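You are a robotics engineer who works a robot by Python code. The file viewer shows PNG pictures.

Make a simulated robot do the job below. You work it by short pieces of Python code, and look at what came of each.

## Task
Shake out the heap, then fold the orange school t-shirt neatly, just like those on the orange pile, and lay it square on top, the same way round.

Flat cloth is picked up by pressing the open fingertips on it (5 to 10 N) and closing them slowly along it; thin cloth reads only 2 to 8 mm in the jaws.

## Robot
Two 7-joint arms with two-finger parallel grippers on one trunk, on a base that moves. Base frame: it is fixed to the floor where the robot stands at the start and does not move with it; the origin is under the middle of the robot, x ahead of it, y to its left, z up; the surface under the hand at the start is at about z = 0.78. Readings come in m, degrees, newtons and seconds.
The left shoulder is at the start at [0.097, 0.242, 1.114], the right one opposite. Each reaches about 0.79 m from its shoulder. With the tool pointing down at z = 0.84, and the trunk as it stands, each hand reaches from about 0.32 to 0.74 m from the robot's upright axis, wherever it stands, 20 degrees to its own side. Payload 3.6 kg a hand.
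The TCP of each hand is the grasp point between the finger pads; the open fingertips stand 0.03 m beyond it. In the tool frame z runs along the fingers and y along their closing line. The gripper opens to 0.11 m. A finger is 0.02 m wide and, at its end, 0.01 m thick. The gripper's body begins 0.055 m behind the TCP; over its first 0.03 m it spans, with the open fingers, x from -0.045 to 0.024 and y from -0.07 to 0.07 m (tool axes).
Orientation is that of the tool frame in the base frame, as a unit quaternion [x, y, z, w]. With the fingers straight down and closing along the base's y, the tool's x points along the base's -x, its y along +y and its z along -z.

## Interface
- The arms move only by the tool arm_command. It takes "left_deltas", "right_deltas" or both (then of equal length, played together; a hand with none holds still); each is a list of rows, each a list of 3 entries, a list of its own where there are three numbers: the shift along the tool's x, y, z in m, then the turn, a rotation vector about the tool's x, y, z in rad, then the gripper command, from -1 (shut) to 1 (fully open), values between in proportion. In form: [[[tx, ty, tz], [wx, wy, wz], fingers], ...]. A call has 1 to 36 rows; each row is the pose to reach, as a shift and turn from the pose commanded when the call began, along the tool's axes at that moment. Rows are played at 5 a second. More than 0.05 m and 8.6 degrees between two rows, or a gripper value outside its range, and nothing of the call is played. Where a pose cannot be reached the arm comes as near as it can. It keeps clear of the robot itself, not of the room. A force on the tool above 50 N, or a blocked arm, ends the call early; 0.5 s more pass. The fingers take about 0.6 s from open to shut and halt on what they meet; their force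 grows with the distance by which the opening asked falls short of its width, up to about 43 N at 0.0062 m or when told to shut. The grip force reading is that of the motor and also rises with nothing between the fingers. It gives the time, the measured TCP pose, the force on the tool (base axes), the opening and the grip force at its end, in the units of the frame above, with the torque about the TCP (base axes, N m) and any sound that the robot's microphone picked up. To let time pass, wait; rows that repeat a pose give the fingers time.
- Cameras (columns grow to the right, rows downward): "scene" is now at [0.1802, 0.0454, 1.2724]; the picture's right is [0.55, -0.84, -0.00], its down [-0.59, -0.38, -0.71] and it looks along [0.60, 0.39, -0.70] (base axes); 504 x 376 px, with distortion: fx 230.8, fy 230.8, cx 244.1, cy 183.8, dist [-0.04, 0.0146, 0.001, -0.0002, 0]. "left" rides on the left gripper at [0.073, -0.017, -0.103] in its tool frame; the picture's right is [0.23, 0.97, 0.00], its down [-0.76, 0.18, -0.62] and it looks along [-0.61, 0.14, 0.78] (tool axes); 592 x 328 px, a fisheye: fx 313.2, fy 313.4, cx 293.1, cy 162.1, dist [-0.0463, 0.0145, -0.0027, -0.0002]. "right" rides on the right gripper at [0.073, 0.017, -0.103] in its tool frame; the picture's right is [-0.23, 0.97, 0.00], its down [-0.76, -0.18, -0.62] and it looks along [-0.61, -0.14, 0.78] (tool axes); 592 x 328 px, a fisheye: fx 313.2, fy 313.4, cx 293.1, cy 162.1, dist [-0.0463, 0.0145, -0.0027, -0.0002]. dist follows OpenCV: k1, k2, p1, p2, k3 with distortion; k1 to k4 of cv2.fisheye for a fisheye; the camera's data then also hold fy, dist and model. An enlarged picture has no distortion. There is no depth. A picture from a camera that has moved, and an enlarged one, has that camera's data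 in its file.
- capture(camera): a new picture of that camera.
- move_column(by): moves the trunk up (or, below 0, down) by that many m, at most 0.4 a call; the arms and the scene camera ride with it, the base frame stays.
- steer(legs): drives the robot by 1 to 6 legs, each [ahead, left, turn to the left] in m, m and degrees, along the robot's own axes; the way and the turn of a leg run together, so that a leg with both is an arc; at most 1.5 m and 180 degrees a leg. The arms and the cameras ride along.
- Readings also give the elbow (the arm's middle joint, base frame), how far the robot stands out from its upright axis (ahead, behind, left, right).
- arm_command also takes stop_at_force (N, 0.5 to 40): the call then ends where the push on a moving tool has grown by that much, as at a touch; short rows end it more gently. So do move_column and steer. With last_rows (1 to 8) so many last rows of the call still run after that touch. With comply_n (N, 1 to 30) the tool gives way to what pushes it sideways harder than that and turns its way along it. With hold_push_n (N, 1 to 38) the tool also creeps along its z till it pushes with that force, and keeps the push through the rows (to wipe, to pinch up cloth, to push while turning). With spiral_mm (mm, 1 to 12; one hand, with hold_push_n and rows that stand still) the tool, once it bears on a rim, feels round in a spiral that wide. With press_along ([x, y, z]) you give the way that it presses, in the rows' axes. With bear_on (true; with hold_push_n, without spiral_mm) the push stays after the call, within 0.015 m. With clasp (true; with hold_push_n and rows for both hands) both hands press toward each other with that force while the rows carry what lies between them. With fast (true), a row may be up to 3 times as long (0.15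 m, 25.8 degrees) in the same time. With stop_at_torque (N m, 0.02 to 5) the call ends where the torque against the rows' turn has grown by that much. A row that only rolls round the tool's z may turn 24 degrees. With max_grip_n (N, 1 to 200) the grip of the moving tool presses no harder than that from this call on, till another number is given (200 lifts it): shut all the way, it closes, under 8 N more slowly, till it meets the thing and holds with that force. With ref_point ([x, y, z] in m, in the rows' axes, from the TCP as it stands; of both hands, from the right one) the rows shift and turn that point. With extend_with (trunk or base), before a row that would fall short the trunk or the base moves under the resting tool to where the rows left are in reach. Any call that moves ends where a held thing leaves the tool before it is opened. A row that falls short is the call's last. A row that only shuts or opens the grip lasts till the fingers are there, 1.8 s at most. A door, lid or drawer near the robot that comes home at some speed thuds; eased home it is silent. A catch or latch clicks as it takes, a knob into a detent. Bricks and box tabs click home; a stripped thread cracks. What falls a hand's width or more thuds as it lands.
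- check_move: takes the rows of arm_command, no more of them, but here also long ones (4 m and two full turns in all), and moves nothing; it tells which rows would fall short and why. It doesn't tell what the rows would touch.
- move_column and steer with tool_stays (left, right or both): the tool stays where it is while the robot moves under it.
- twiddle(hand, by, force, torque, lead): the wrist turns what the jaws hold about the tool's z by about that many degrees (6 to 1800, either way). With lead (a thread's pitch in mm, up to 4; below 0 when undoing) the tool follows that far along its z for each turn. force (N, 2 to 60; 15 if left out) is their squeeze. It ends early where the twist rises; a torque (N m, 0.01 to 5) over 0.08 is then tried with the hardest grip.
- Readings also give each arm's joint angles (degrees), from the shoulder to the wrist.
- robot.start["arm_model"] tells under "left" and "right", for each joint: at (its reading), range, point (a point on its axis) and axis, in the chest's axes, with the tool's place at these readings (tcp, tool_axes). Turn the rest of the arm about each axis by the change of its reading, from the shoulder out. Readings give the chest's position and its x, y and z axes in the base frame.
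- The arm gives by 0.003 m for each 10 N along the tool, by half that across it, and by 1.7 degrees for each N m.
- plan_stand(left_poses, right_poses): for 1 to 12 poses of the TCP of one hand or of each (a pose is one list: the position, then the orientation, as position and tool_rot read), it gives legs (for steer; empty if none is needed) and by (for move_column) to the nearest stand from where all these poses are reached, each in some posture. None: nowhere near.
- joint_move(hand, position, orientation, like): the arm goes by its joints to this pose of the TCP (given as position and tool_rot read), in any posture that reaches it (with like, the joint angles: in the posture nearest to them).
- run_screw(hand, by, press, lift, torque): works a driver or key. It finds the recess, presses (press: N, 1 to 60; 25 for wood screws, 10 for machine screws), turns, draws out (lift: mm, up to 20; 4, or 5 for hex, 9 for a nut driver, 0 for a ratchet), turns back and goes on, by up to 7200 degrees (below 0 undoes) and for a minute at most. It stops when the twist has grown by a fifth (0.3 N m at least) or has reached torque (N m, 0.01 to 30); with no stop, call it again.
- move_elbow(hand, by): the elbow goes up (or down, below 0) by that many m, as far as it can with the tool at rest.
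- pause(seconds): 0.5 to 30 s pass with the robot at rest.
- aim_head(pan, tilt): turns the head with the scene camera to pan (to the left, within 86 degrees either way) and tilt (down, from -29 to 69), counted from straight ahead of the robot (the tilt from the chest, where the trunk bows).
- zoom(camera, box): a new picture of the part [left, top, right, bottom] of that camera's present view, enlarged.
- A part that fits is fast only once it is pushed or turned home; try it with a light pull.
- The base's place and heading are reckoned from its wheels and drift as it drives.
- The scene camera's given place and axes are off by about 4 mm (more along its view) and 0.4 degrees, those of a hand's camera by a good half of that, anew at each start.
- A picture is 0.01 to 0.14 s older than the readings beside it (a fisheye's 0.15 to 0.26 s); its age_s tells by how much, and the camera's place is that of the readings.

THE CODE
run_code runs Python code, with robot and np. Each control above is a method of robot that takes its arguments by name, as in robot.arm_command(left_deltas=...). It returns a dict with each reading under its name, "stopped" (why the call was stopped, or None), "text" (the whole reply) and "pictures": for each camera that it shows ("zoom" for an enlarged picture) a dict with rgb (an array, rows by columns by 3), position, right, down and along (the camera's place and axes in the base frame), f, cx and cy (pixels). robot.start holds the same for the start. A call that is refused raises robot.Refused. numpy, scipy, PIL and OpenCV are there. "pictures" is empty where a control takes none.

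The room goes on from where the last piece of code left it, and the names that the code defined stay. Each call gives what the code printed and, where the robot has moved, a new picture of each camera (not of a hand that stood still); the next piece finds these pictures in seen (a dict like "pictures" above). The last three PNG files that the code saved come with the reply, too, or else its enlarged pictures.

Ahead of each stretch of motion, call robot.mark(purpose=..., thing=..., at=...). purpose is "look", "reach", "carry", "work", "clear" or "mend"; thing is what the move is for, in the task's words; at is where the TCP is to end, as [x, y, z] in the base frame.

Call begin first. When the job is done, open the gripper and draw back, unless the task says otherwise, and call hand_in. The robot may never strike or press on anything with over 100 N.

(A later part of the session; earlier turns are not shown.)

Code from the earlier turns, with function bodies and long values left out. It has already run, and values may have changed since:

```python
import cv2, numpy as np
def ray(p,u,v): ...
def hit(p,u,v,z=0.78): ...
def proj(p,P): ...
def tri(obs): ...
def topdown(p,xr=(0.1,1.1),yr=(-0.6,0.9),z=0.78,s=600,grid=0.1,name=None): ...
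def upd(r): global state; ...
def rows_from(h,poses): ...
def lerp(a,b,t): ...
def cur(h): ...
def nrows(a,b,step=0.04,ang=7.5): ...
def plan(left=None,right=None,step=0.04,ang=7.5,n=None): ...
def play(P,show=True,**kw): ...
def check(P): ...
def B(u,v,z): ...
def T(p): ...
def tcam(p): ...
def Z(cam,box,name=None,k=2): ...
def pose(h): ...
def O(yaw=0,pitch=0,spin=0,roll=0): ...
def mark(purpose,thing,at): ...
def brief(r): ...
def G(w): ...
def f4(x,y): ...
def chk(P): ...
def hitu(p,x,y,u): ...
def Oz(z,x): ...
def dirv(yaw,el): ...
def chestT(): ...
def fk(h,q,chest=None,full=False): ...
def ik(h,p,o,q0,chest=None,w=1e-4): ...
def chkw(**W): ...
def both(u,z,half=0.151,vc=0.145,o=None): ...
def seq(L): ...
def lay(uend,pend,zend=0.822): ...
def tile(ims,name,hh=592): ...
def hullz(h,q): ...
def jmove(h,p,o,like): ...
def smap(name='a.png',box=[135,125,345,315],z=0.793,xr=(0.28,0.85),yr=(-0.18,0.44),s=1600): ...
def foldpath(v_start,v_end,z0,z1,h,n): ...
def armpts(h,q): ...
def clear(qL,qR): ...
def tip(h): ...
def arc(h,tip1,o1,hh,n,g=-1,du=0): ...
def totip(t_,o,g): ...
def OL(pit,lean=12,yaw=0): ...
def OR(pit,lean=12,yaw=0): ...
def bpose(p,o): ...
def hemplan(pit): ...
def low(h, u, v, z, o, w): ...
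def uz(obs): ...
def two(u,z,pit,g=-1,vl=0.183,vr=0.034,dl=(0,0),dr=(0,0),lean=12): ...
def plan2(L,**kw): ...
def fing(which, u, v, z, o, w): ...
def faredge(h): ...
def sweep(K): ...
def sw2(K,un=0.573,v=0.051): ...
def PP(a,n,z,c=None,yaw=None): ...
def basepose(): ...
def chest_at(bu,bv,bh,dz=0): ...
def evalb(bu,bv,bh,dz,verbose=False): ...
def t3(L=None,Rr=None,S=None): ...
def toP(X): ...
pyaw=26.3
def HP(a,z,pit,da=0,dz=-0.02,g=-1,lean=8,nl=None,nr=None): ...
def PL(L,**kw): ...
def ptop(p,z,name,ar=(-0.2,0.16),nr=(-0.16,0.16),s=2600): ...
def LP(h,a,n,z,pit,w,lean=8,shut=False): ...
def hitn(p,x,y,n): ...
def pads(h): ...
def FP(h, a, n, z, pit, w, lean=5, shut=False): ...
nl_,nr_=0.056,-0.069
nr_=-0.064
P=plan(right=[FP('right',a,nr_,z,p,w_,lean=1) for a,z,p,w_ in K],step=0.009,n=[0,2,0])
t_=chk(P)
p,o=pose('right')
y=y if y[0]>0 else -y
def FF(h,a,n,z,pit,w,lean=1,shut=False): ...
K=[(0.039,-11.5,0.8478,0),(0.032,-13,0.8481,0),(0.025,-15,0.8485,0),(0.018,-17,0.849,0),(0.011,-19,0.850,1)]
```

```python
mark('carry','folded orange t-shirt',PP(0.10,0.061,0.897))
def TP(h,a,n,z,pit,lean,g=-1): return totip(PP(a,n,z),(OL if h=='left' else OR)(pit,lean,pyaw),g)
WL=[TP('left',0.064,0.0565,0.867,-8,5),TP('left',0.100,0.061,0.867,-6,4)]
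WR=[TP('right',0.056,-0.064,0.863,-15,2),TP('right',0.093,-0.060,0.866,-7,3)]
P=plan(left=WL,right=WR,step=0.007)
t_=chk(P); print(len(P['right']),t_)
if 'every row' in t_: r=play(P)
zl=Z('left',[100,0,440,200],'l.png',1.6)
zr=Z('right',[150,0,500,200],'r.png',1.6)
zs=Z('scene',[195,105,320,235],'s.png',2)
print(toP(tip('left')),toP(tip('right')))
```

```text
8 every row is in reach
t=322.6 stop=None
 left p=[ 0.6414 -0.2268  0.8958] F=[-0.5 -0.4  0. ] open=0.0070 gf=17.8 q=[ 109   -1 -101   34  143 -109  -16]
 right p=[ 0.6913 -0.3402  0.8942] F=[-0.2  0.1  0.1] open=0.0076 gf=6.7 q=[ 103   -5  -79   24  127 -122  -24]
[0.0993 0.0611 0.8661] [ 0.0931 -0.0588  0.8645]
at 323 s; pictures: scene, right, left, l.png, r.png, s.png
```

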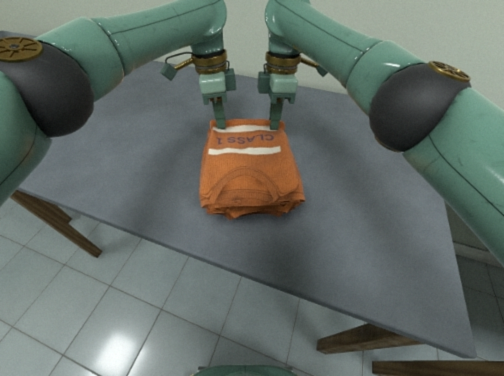

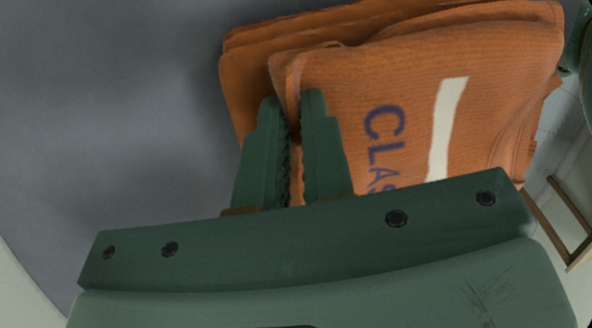

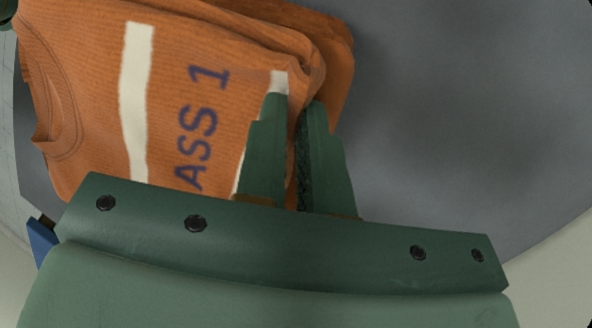

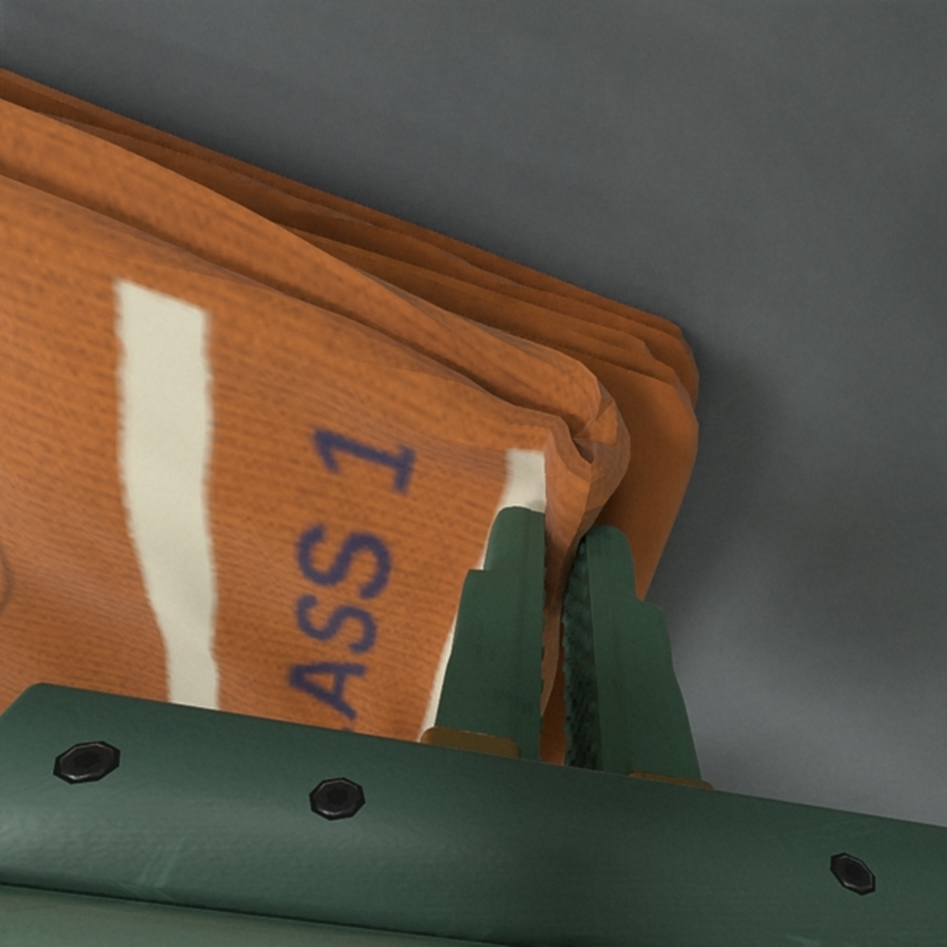

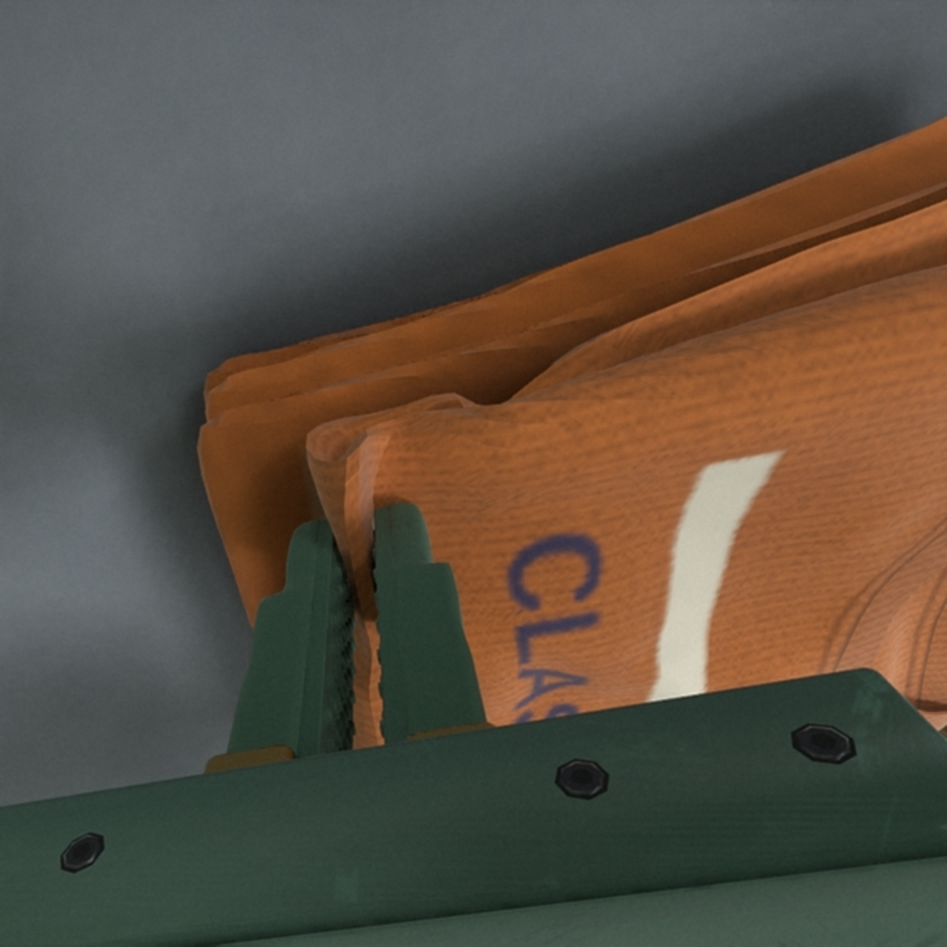

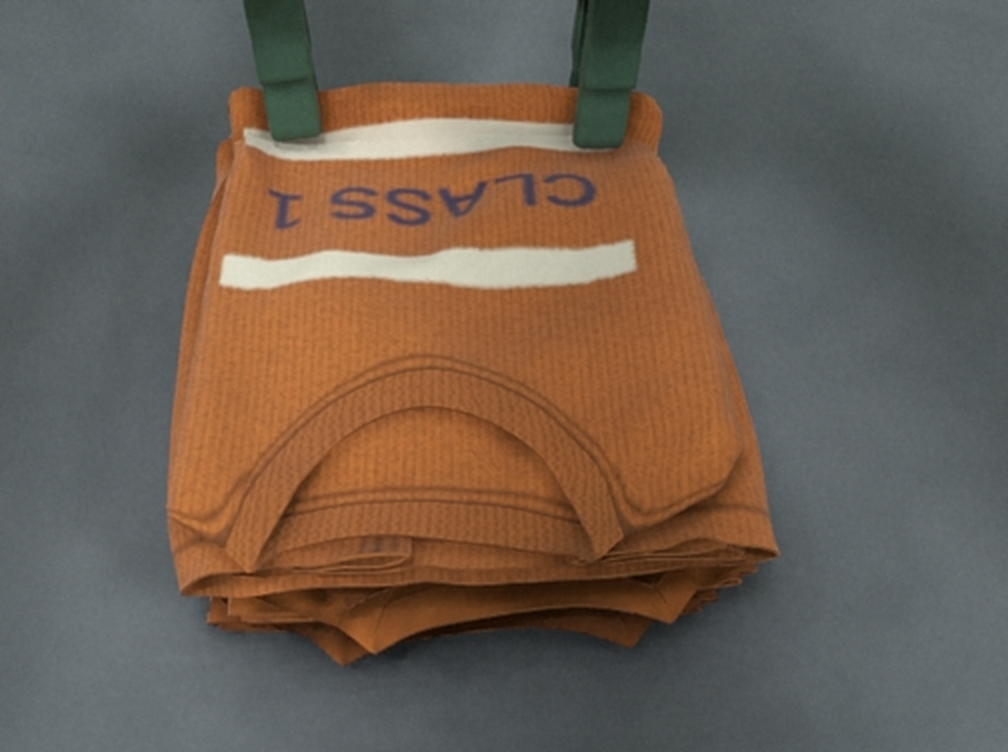

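```python
for n,(x,y,z) in dict(neckL=(250,572,0.858),neckR=(597,558,0.858),shL=(168,512,0.858),shR=(742,462,0.86),hemL=(182,593,0.842),hemR=(779,553,0.842),hemMid=(480,582,0.842),flapL=(410,555,0.853),
     pileNeckL=(375,653,0.836),pileNeckR=(670,623,0.837),pileBotNeckL=(343,664,0.79),pileBotNeckR=(632,647,0.79),pileHemL=(228,612,0.822),st1L=(220,272,0.868),st1R=(635,257,0.868),collar=(430,355,0.868)).items():
    print(n,toP(hit(zs,x/2,y/2,z)))
X,e=t3((118,280),None,(220,288)); print('st1L near',toP(X),e)
X,e=t3(None,(782,451),(636,272)); print('st1R near',toP(X),e)
z1=Z('scene',[195,170,310,230],'s.png',2)
zl2=Z('left',[0,0,200,200],'l.png',1.6)
zr2=Z('right',[400,0,592,200],'r.png',1.6)
```

```text
neckL [-0.1134  0.0838  0.858 ]
neckR [-0.1172 -0.03    0.858 ]
shL [-0.087   0.1114  0.858 ]
shR [-0.0833 -0.0859  0.86  ]
hemL [-0.1094  0.1083  0.842 ]
hemR [-0.1099 -0.0962  0.842 ]
hemMid [-0.1133  0.0077  0.842 ]
flapL [-0.1077  0.031   0.853 ]
pileNeckL [-0.1343  0.0448  0.836 ]
pileNeckR [-0.1315 -0.0546  0.837 ]
pileBotNeckL [-0.1119  0.0567  0.79  ]
pileBotNeckR [-0.1135 -0.0508  0.79  ]
pileHemL [-0.1058  0.0952  0.822 ]
st1L [0.0168 0.0941 0.868 ]
st1R [ 0.012  -0.0647  0.868 ]
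collar [-0.0321  0.018   0.868 ]
st1L near [0.0082 0.0934 0.8682] [0.0005 0.0005]
st1R near [-0.0001 -0.0616  0.8725] [0.0008 0.0008]
at 323 s; pictures: s.png, l.png, r.png
```

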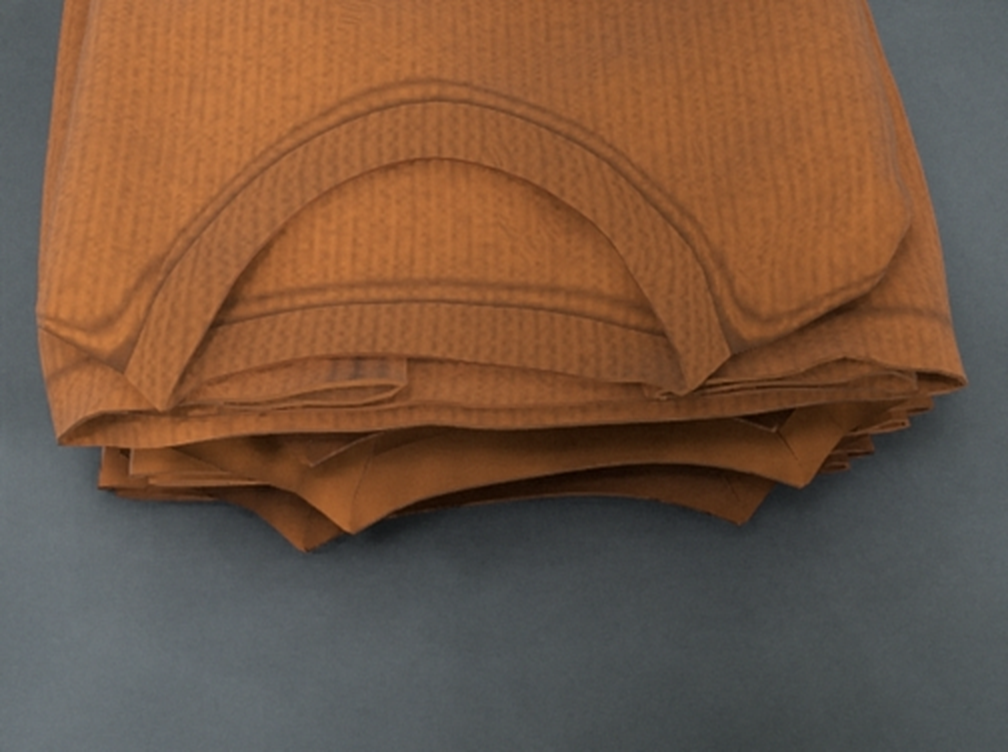

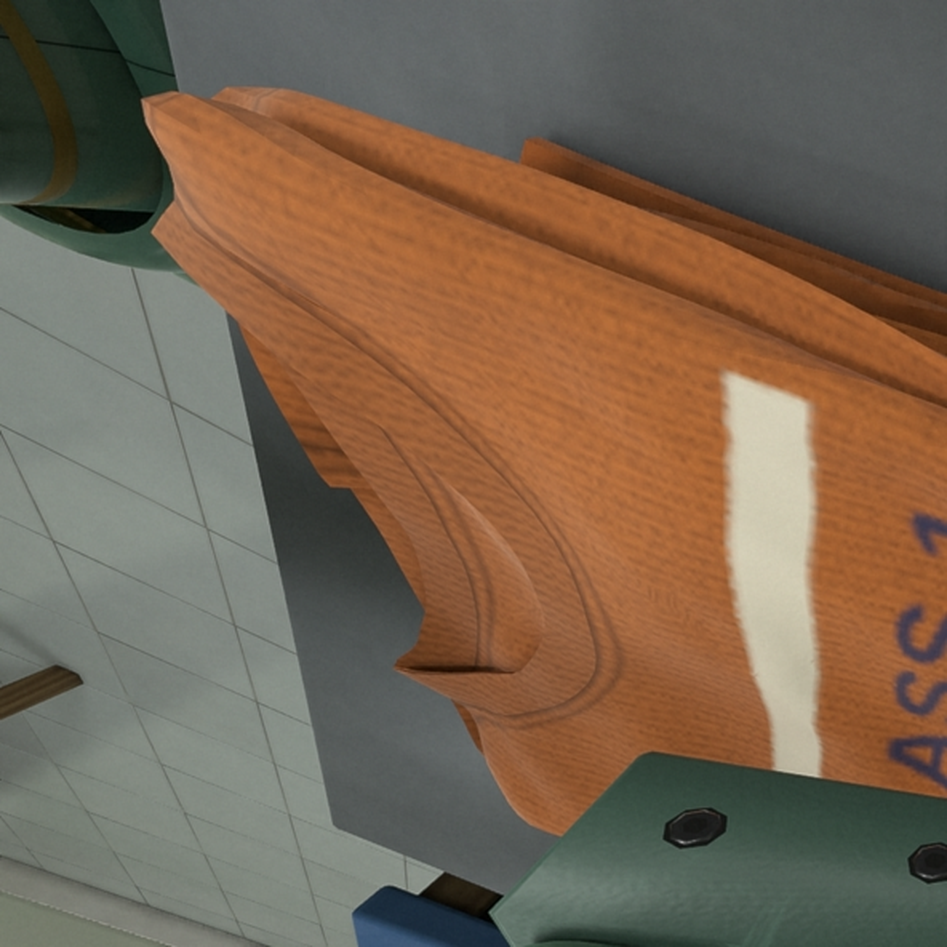

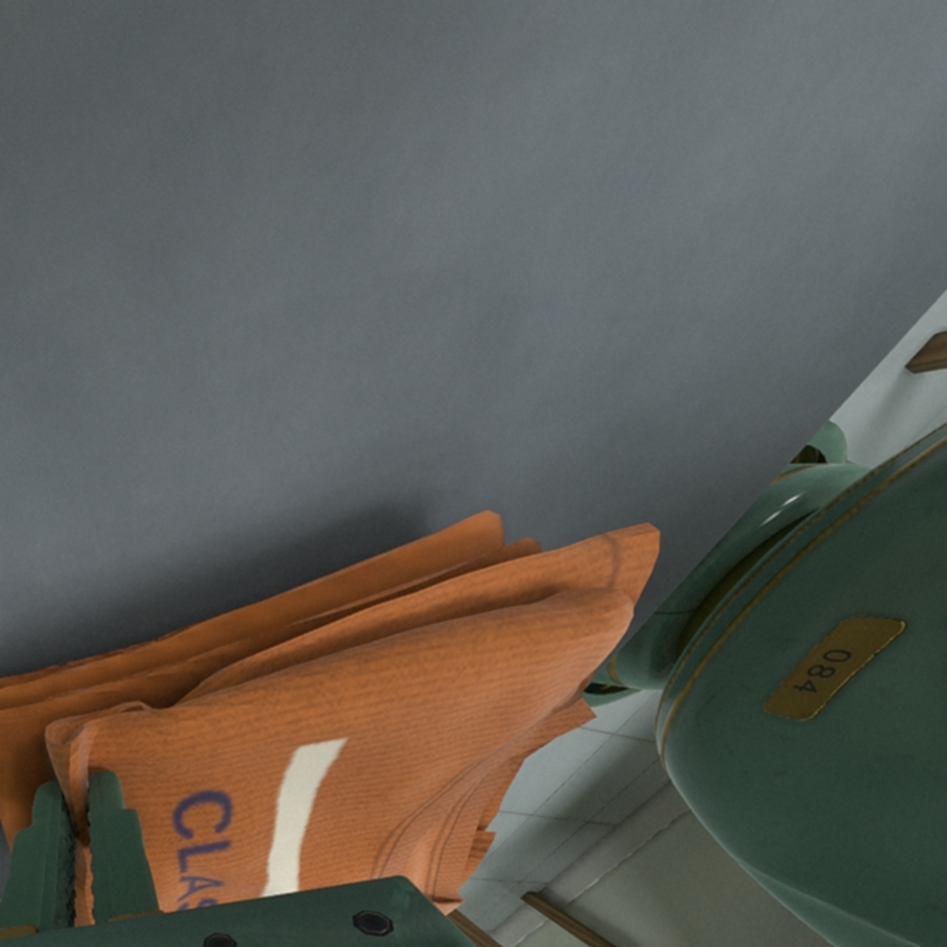

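```python
WL=[TP('left',0.0995,0.0595,0.864,-5,4)]
WR=[TP('right',0.1005,-0.0605,0.864,-4,3)]
P=plan(left=WL,right=WR,step=0.003)
t_=chk(P); print(len(P['right']),t_)
if 'every row' in t_: r=play(P)
mark('clear','folded orange t-shirt',PP(0.115,0.06,0.897))
K=[(0.096,0.864,-2,0.018),(0.096,0.864,2,0.032),(0.097,0.864,6,0.046)]
P=plan(left=[FP('left',a,0.0595,z,p,w_,lean=4) for a,z,p,w_ in K],right=[FP('right',a+0.001,-0.0605,z,p,w_,lean=3) for a,z,p,w_ in K],step=0.012)
t_=chk(P); print(len(P['right']),t_)
if 'every row' in t_: r=play(P)
zl=Z('left',[170,0,400,180],'l.png',1.6)
zr=Z('right',[190,0,420,180],'r.png',1.6)
zs=Z('scene',[195,105,320,235],'s.png',2)
print(toP(tip('left')),toP(tip('right')))
```

```text
2 every row is in reach
t=323.7 stop=None
 left p=[ 0.6423 -0.2291  0.894 ] F=[-0.7  0.2  0.6] open=0.0070 gf=17.4 q=[ 109   -1 -101   36  142 -107  -16]
 right p=[ 0.6974 -0.3405  0.8933] F=[-0.5  0.2 -0.2] open=0.0076 gf=6.6 q=[ 103    0  -79   32  124 -118  -22]
3 every row is in reach
t=324.9 stop=None
 left p=[ 0.6547 -0.2215  0.8962] F=[-0.3 -0.3  0.2] open=0.0461 gf=0.1 q=[ 110    6 -100   51  127  -94  -13]
 right p=[ 0.7112 -0.331   0.897 ] F=[ 0.   0.1 -0.2] open=0.0455 gf=0.1 q=[ 102    5  -80   45  114 -107  -22]
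[0.1201 0.0602 0.8665] [ 0.1221 -0.0593  0.8672]
at 325 s; pictures: scene, right, left, l.png, r.png, s.png
```

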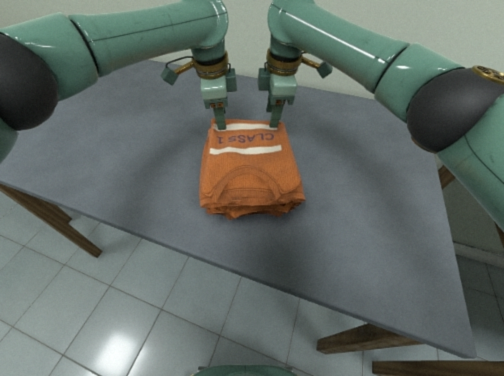

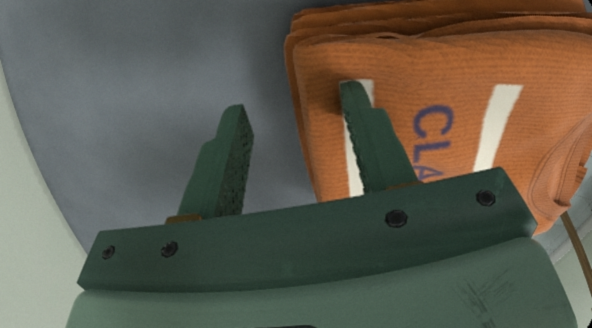

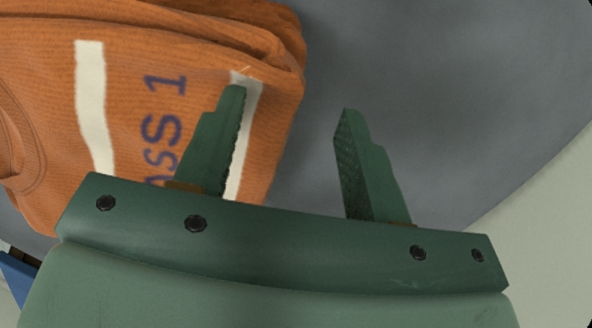

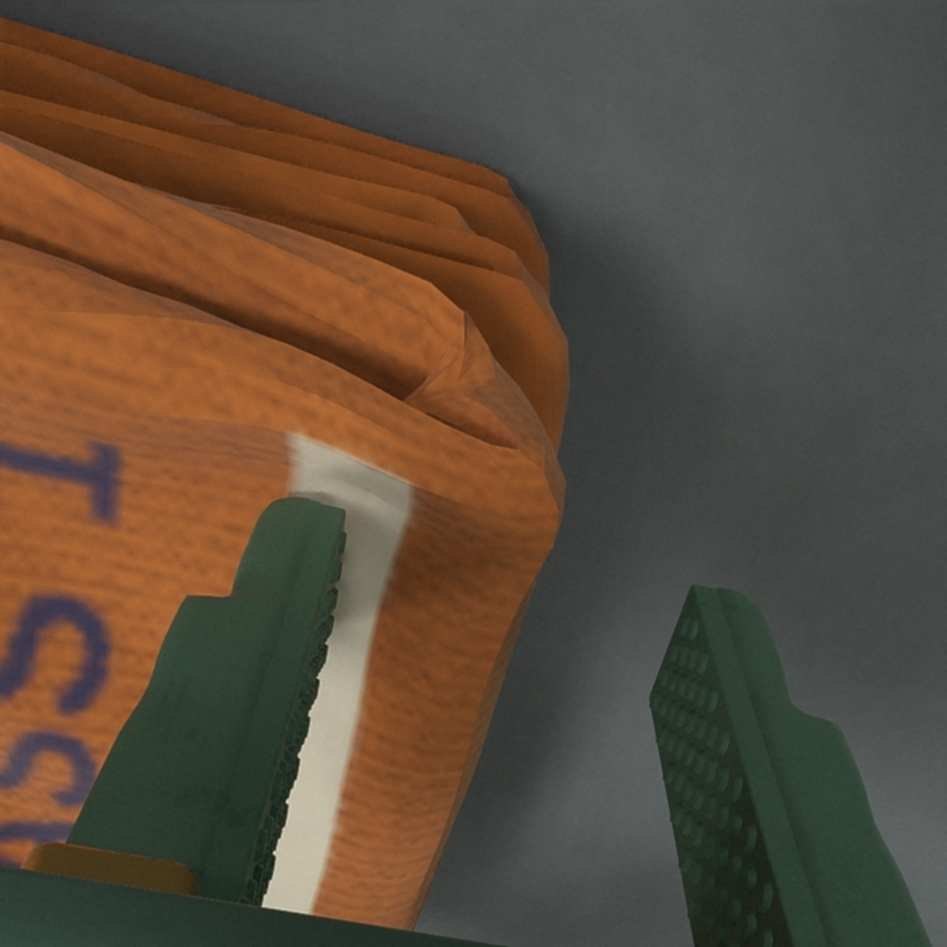

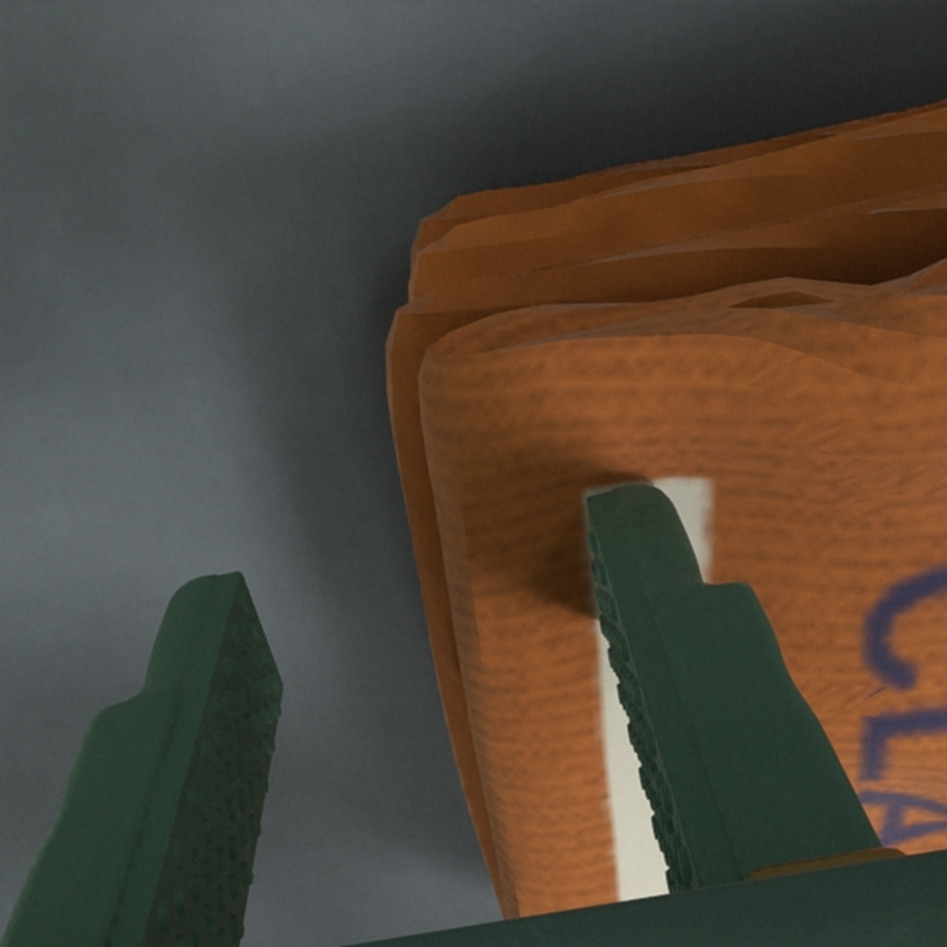

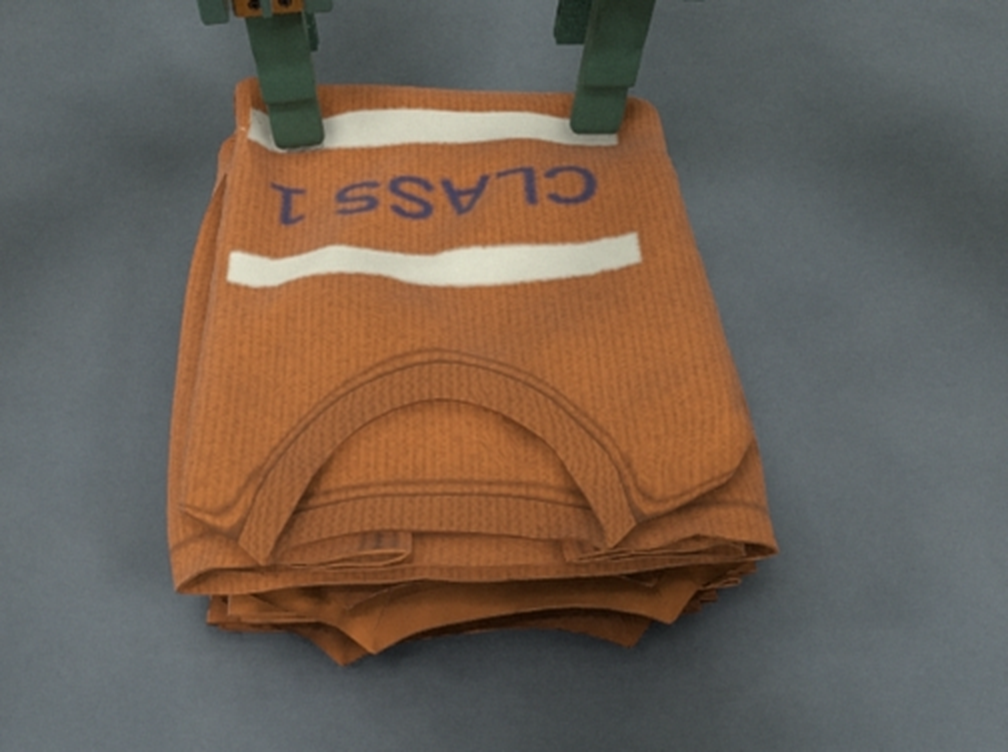

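```python
mark('clear','folded orange t-shirt',PP(0.0,0.13,1.0))
g3=G(0.05)
WL=[TP('left',0.119,0.060,0.895,7,4,g3),TP('left',0.085,0.085,0.94,12,6,g3),TP('left',0.01,0.125,0.965,18,8,g3)]
WR=[TP('right',0.121,-0.060,0.895,7,4,g3),TP('right',0.085,-0.085,0.94,12,6,g3),TP('right',0.01,-0.125,0.965,18,8,g3)]
P=plan(left=WL,right=WR,step=[0.015,0.03,0.03])
t_=chk(P); print(len(P['right']),t_)
if 'every row' in t_: r=play(P)
zl=Z('left',[110,0,460,200],'l.png',1.6)
zr=Z('right',[130,0,480,200],'r.png',1.6)
zs=Z('scene',[190,105,320,235],'s.png',2)
```

```text
9 every row is in reach
t=327.5 stop=None
 left p=[ 0.5211 -0.2136  0.9937] F=[-0.5 -0.1 -0.1] open=0.0491 gf=0.0 q=[ 128   34 -101  106  120  -89   12]
 right p=[ 0.6347 -0.4457  0.9924] F=[-0.1 -0.2 -0.4] open=0.0497 gf=0.0 q=[ 110   39  -79  103  119 -106    2]
at 327 s; pictures: scene, right, left, l.png, r.png, s.png
```

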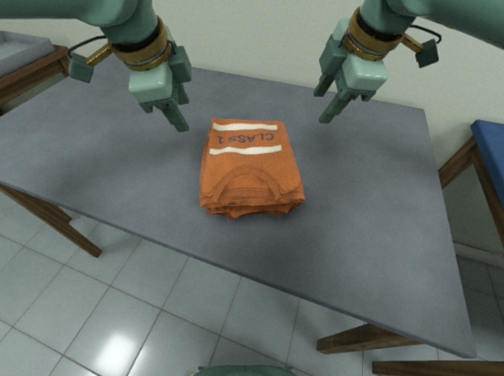

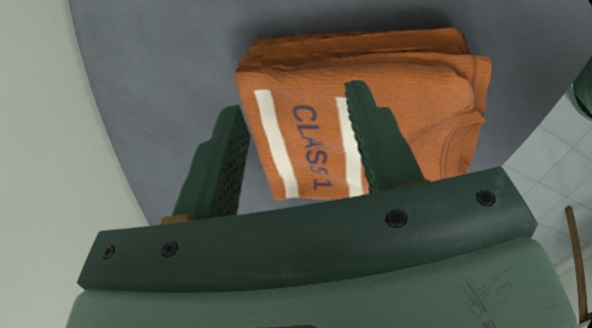

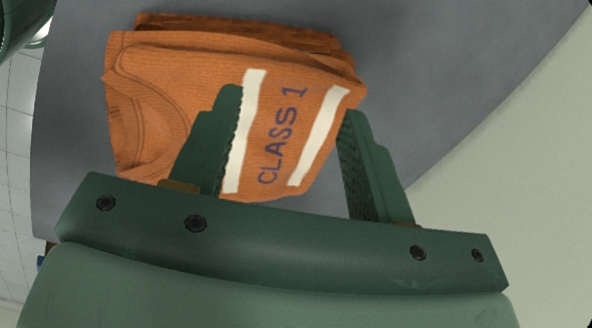

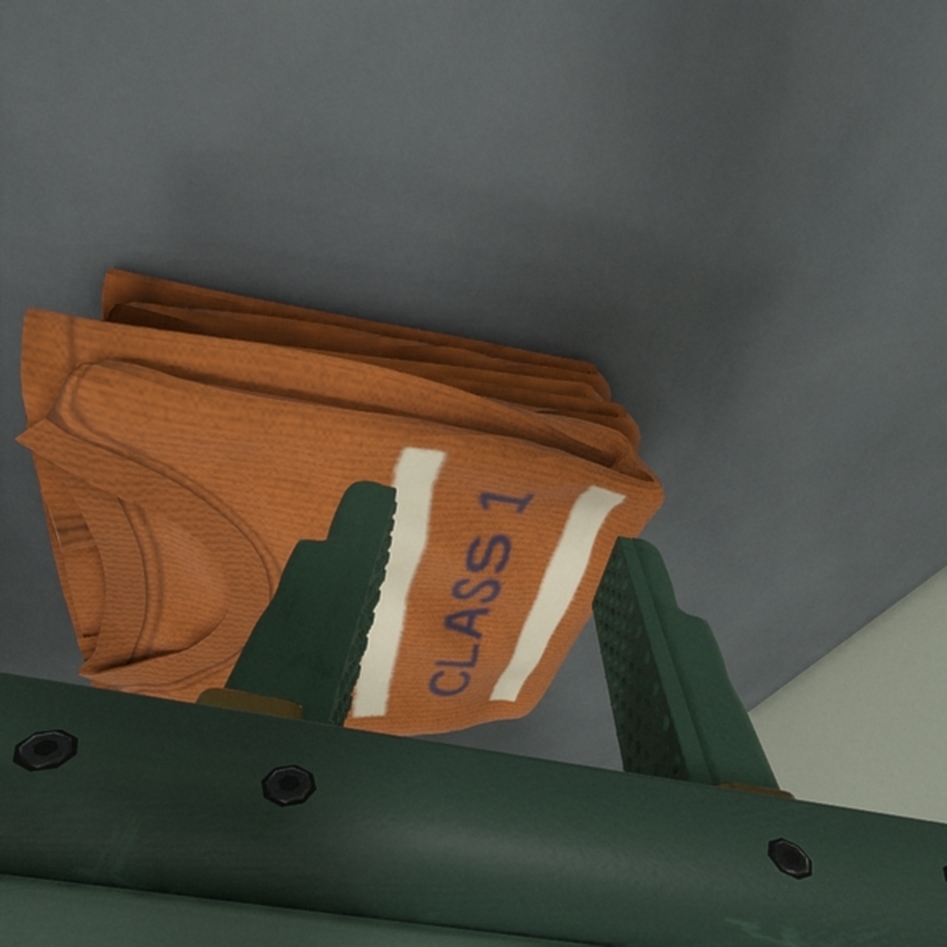

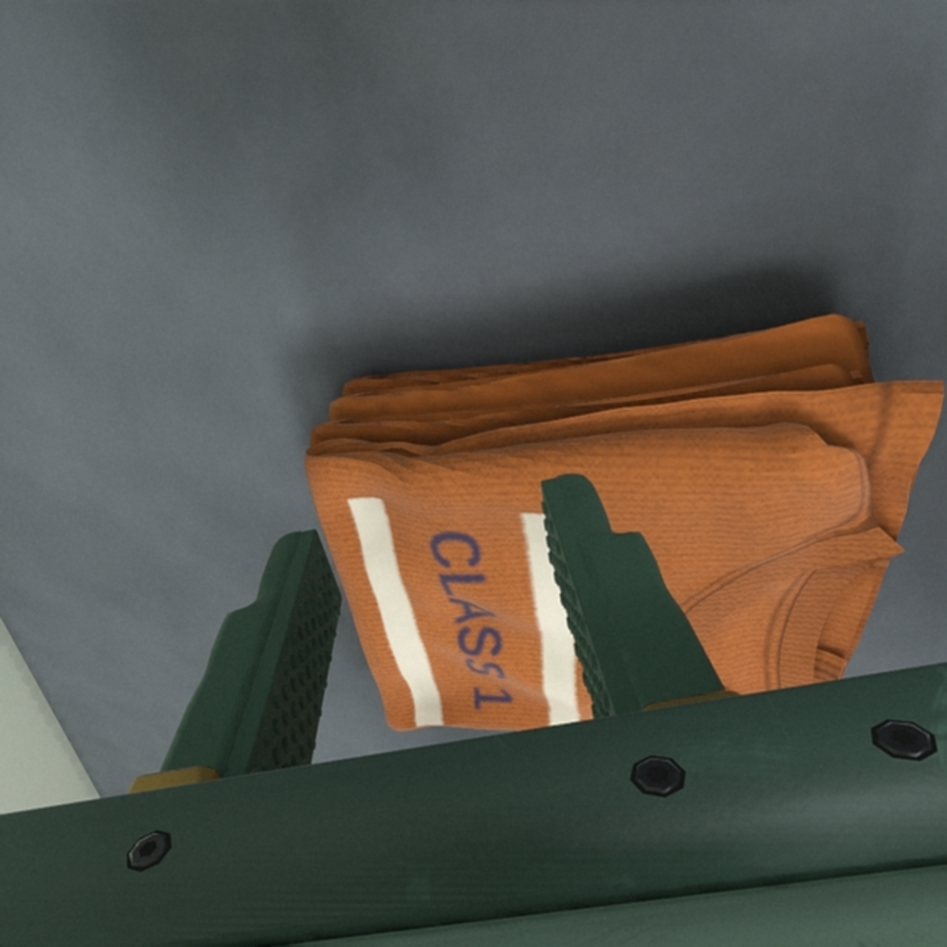

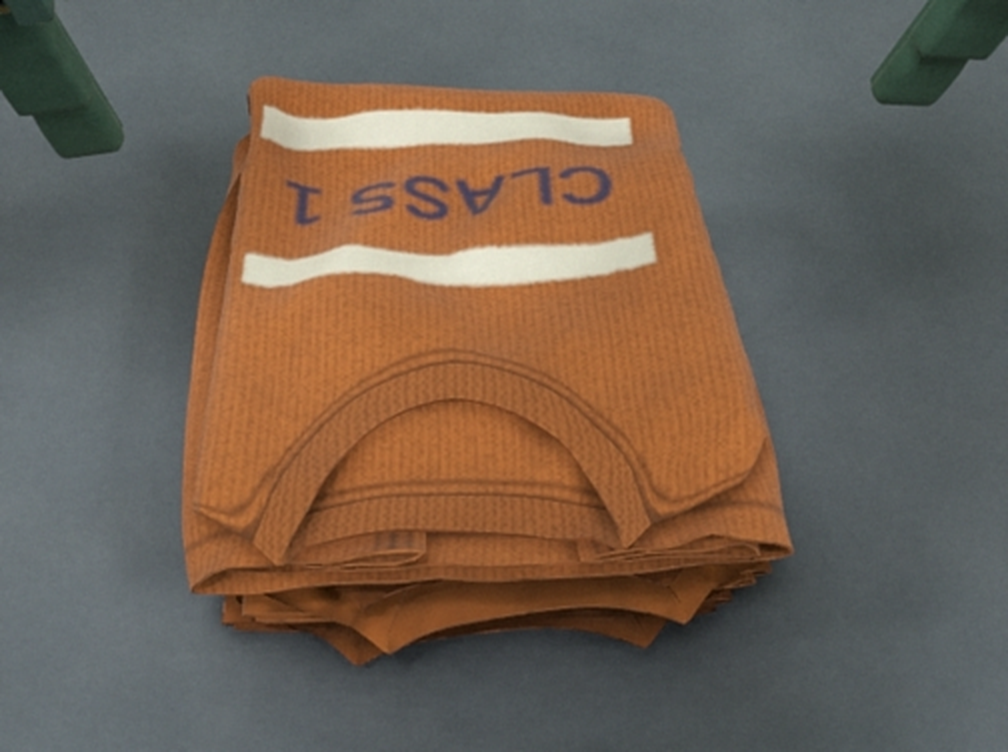

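```python
pts=dict(neckL=((15,438),None,(278,567)),neckR=((80,673),(905,551),(627,549)),hemL=((24,308),None,(192,594)),hemR=(None,(945,382),(794,552)),shL=((80,366),None,(195,507)),shR=(None,(830,440),(765,440)),
  st1Ln=((402,447),None,(244,284)),st1Rn=((353,715),None,(656,262)),st2Lf=((626,496),(417,727),(264,106)),st2Rf=((515,701),(348,498),(630,118)),foldL=((660,485),(392,728),(256,78)),foldR=((525,712),(307,460),(668,102)),
  pileHemL=((105,270),None,(222,622)))
for n,a_ in pts.items():
    X,e=t3(*a_); print(n,toP(X),e)
ptop(zs,0.862,'t.png')
z1=Z('left',[110,0,380,110],'a.png',2)
z2=Z('right',[230,10,500,120],'b.png',2)
```

```text
neckL [-0.1131  0.0792  0.8599] [0.0001 0.0001]
neckR [-0.1178 -0.0361  0.8598] [0.0009 0.0018 0.0022]
hemL [-0.1065  0.1103  0.8373] [0.0003 0.0003]
hemR [-0.1156 -0.0944  0.8498] [0.0012 0.0012]
shL [-0.0895  0.1064  0.8636] [0.0001 0.0001]
shR [-0.0838 -0.0884  0.8702] [0.0021 0.0021]
st1Ln [0.0067 0.09   0.8711] [0.0001 0.0001]
st1Rn [-0.0009 -0.0633  0.8762] [0.0012 0.0012]
st2Lf [0.0967 0.0799 0.8796] [0.002  0.0049 0.0032]
st2Rf [ 0.0911 -0.0716  0.8686] [0.001  0.0037 0.0027]
foldL [0.1133 0.0839 0.8793] [0.0003 0.0045 0.0046]
foldR [ 0.1041 -0.0897  0.8656] [0.0007 0.0026 0.0027]
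pileHemL [-0.0899  0.1065  0.7903] [0.0003 0.0003]
at 327 s; pictures: t.png, a.png, b.png
```

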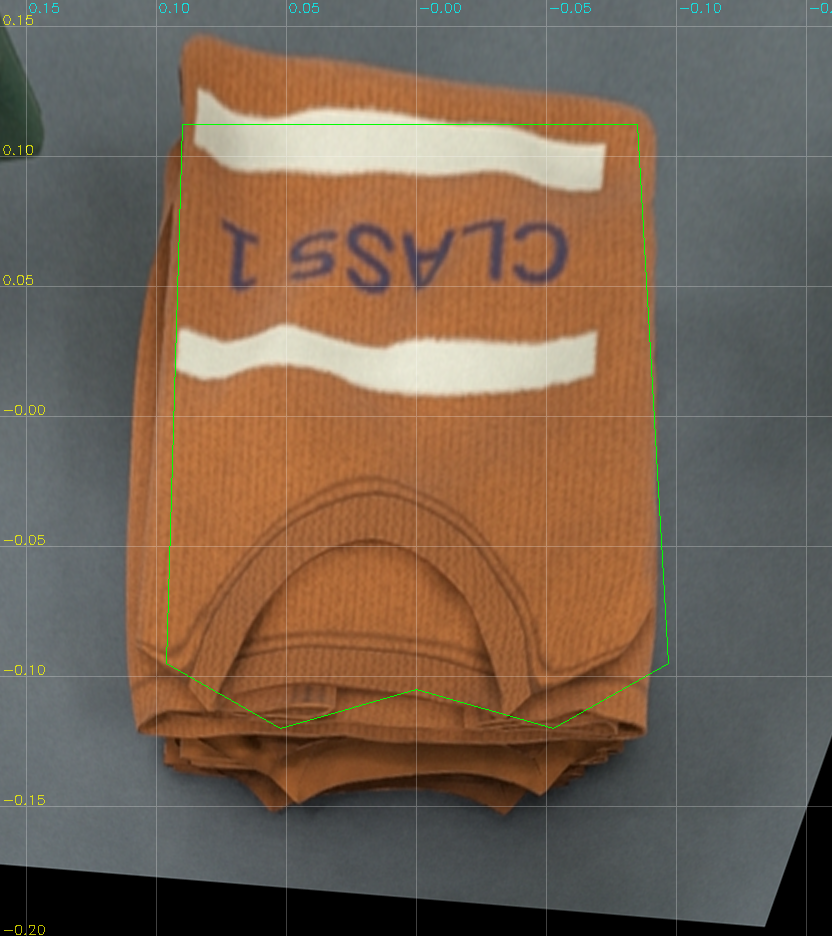

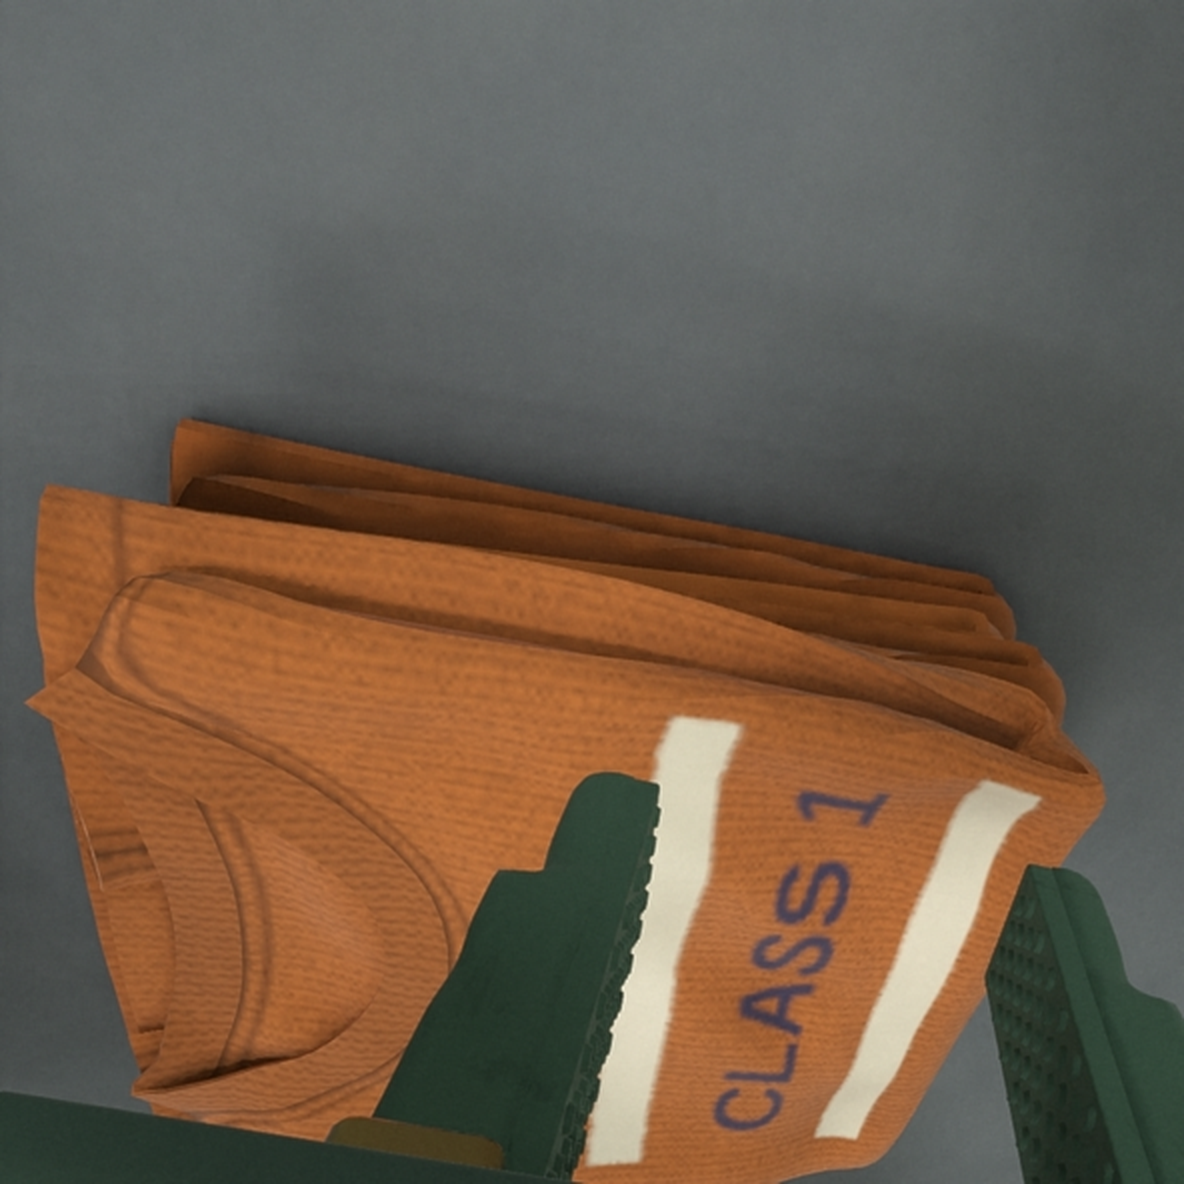

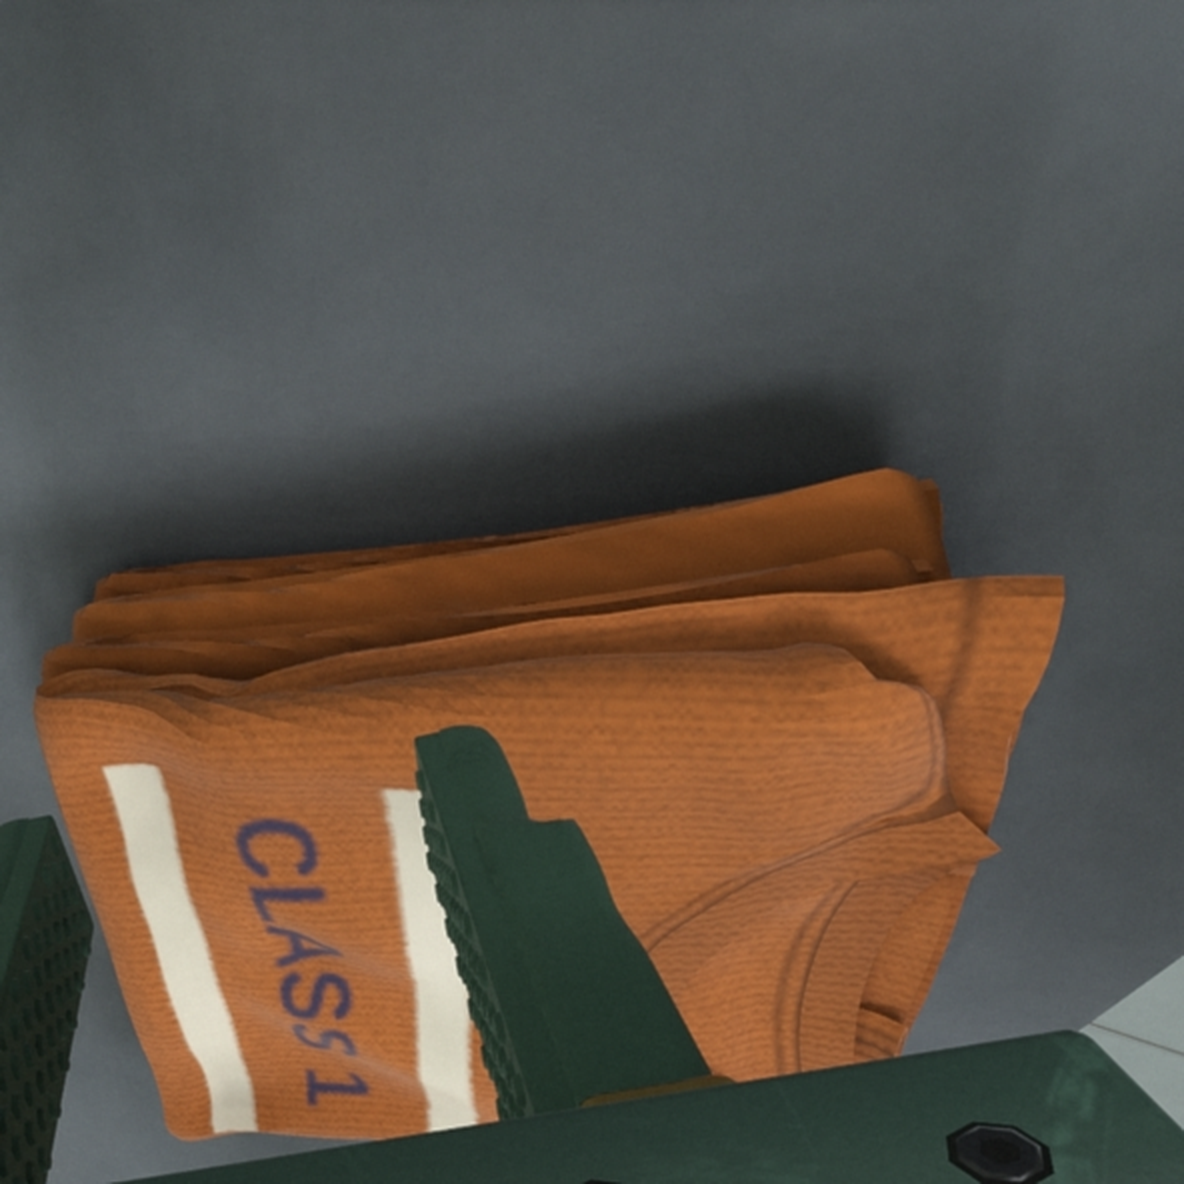

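```python
mark('clear','folded orange t-shirt',PP(-0.07,0.21,1.03))
P=plan(left=[TP('left',-0.06,0.21,1.0,15,8,1)],right=[TP('right',-0.06,-0.23,1.0,15,8,1)],step=0.028)
t_=chk(P); print(len(P['right']),t_)
if 'every row' in t_: r=play(P)
zs_b=Z('scene',[190,105,320,235],'s.png',2)
d=np.abs(zs_b['rgb'].astype(float)-zs['rgb'].astype(float)).mean(2)[35:340,85:400]
print('change in the stack region',d.mean(),np.percentile(d,99))
print(r['text'][-400:])
```

```text
5 every row is in reach
t=328.9 stop=None
 left p=[ 0.4224 -0.167   1.0291] F=[-0.6 -0.1  0.2] open=0.1100 gf=0.0 q=[ 137   52 -101  122  132  -97   12]
 right p=[ 0.6207 -0.5695  1.0282] F=[ 0.2 -0.2 -0.2] open=0.1096 gf=0.1 q=[ 115   60  -76  112  134 -113   -4]
change in the stack region 5.0645051608986025 24.0
 a turn about the tool's z of: [230.0, -180.0]
right joints allow a turn about the tool's z of: [190.0, -200.0]
trunk travel left (down, up): [-0.194, 0.569]
robot x, y, heading: [0.2305, -0.4663, 43.1]
stands out: [0.59, 0.29, 0.54, 0.57]
chest position: [0.302, -0.4043, 1.0807]
chest axes: [[0.7079, 0.6572, -0.2588], [-0.6803, 0.7329, 0.0001], [0.1898, 0.176, 0.9659]]
head pan, tilt: [0.0, 52.1]
at 329 s; pictures: scene, right, left, s.png
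```

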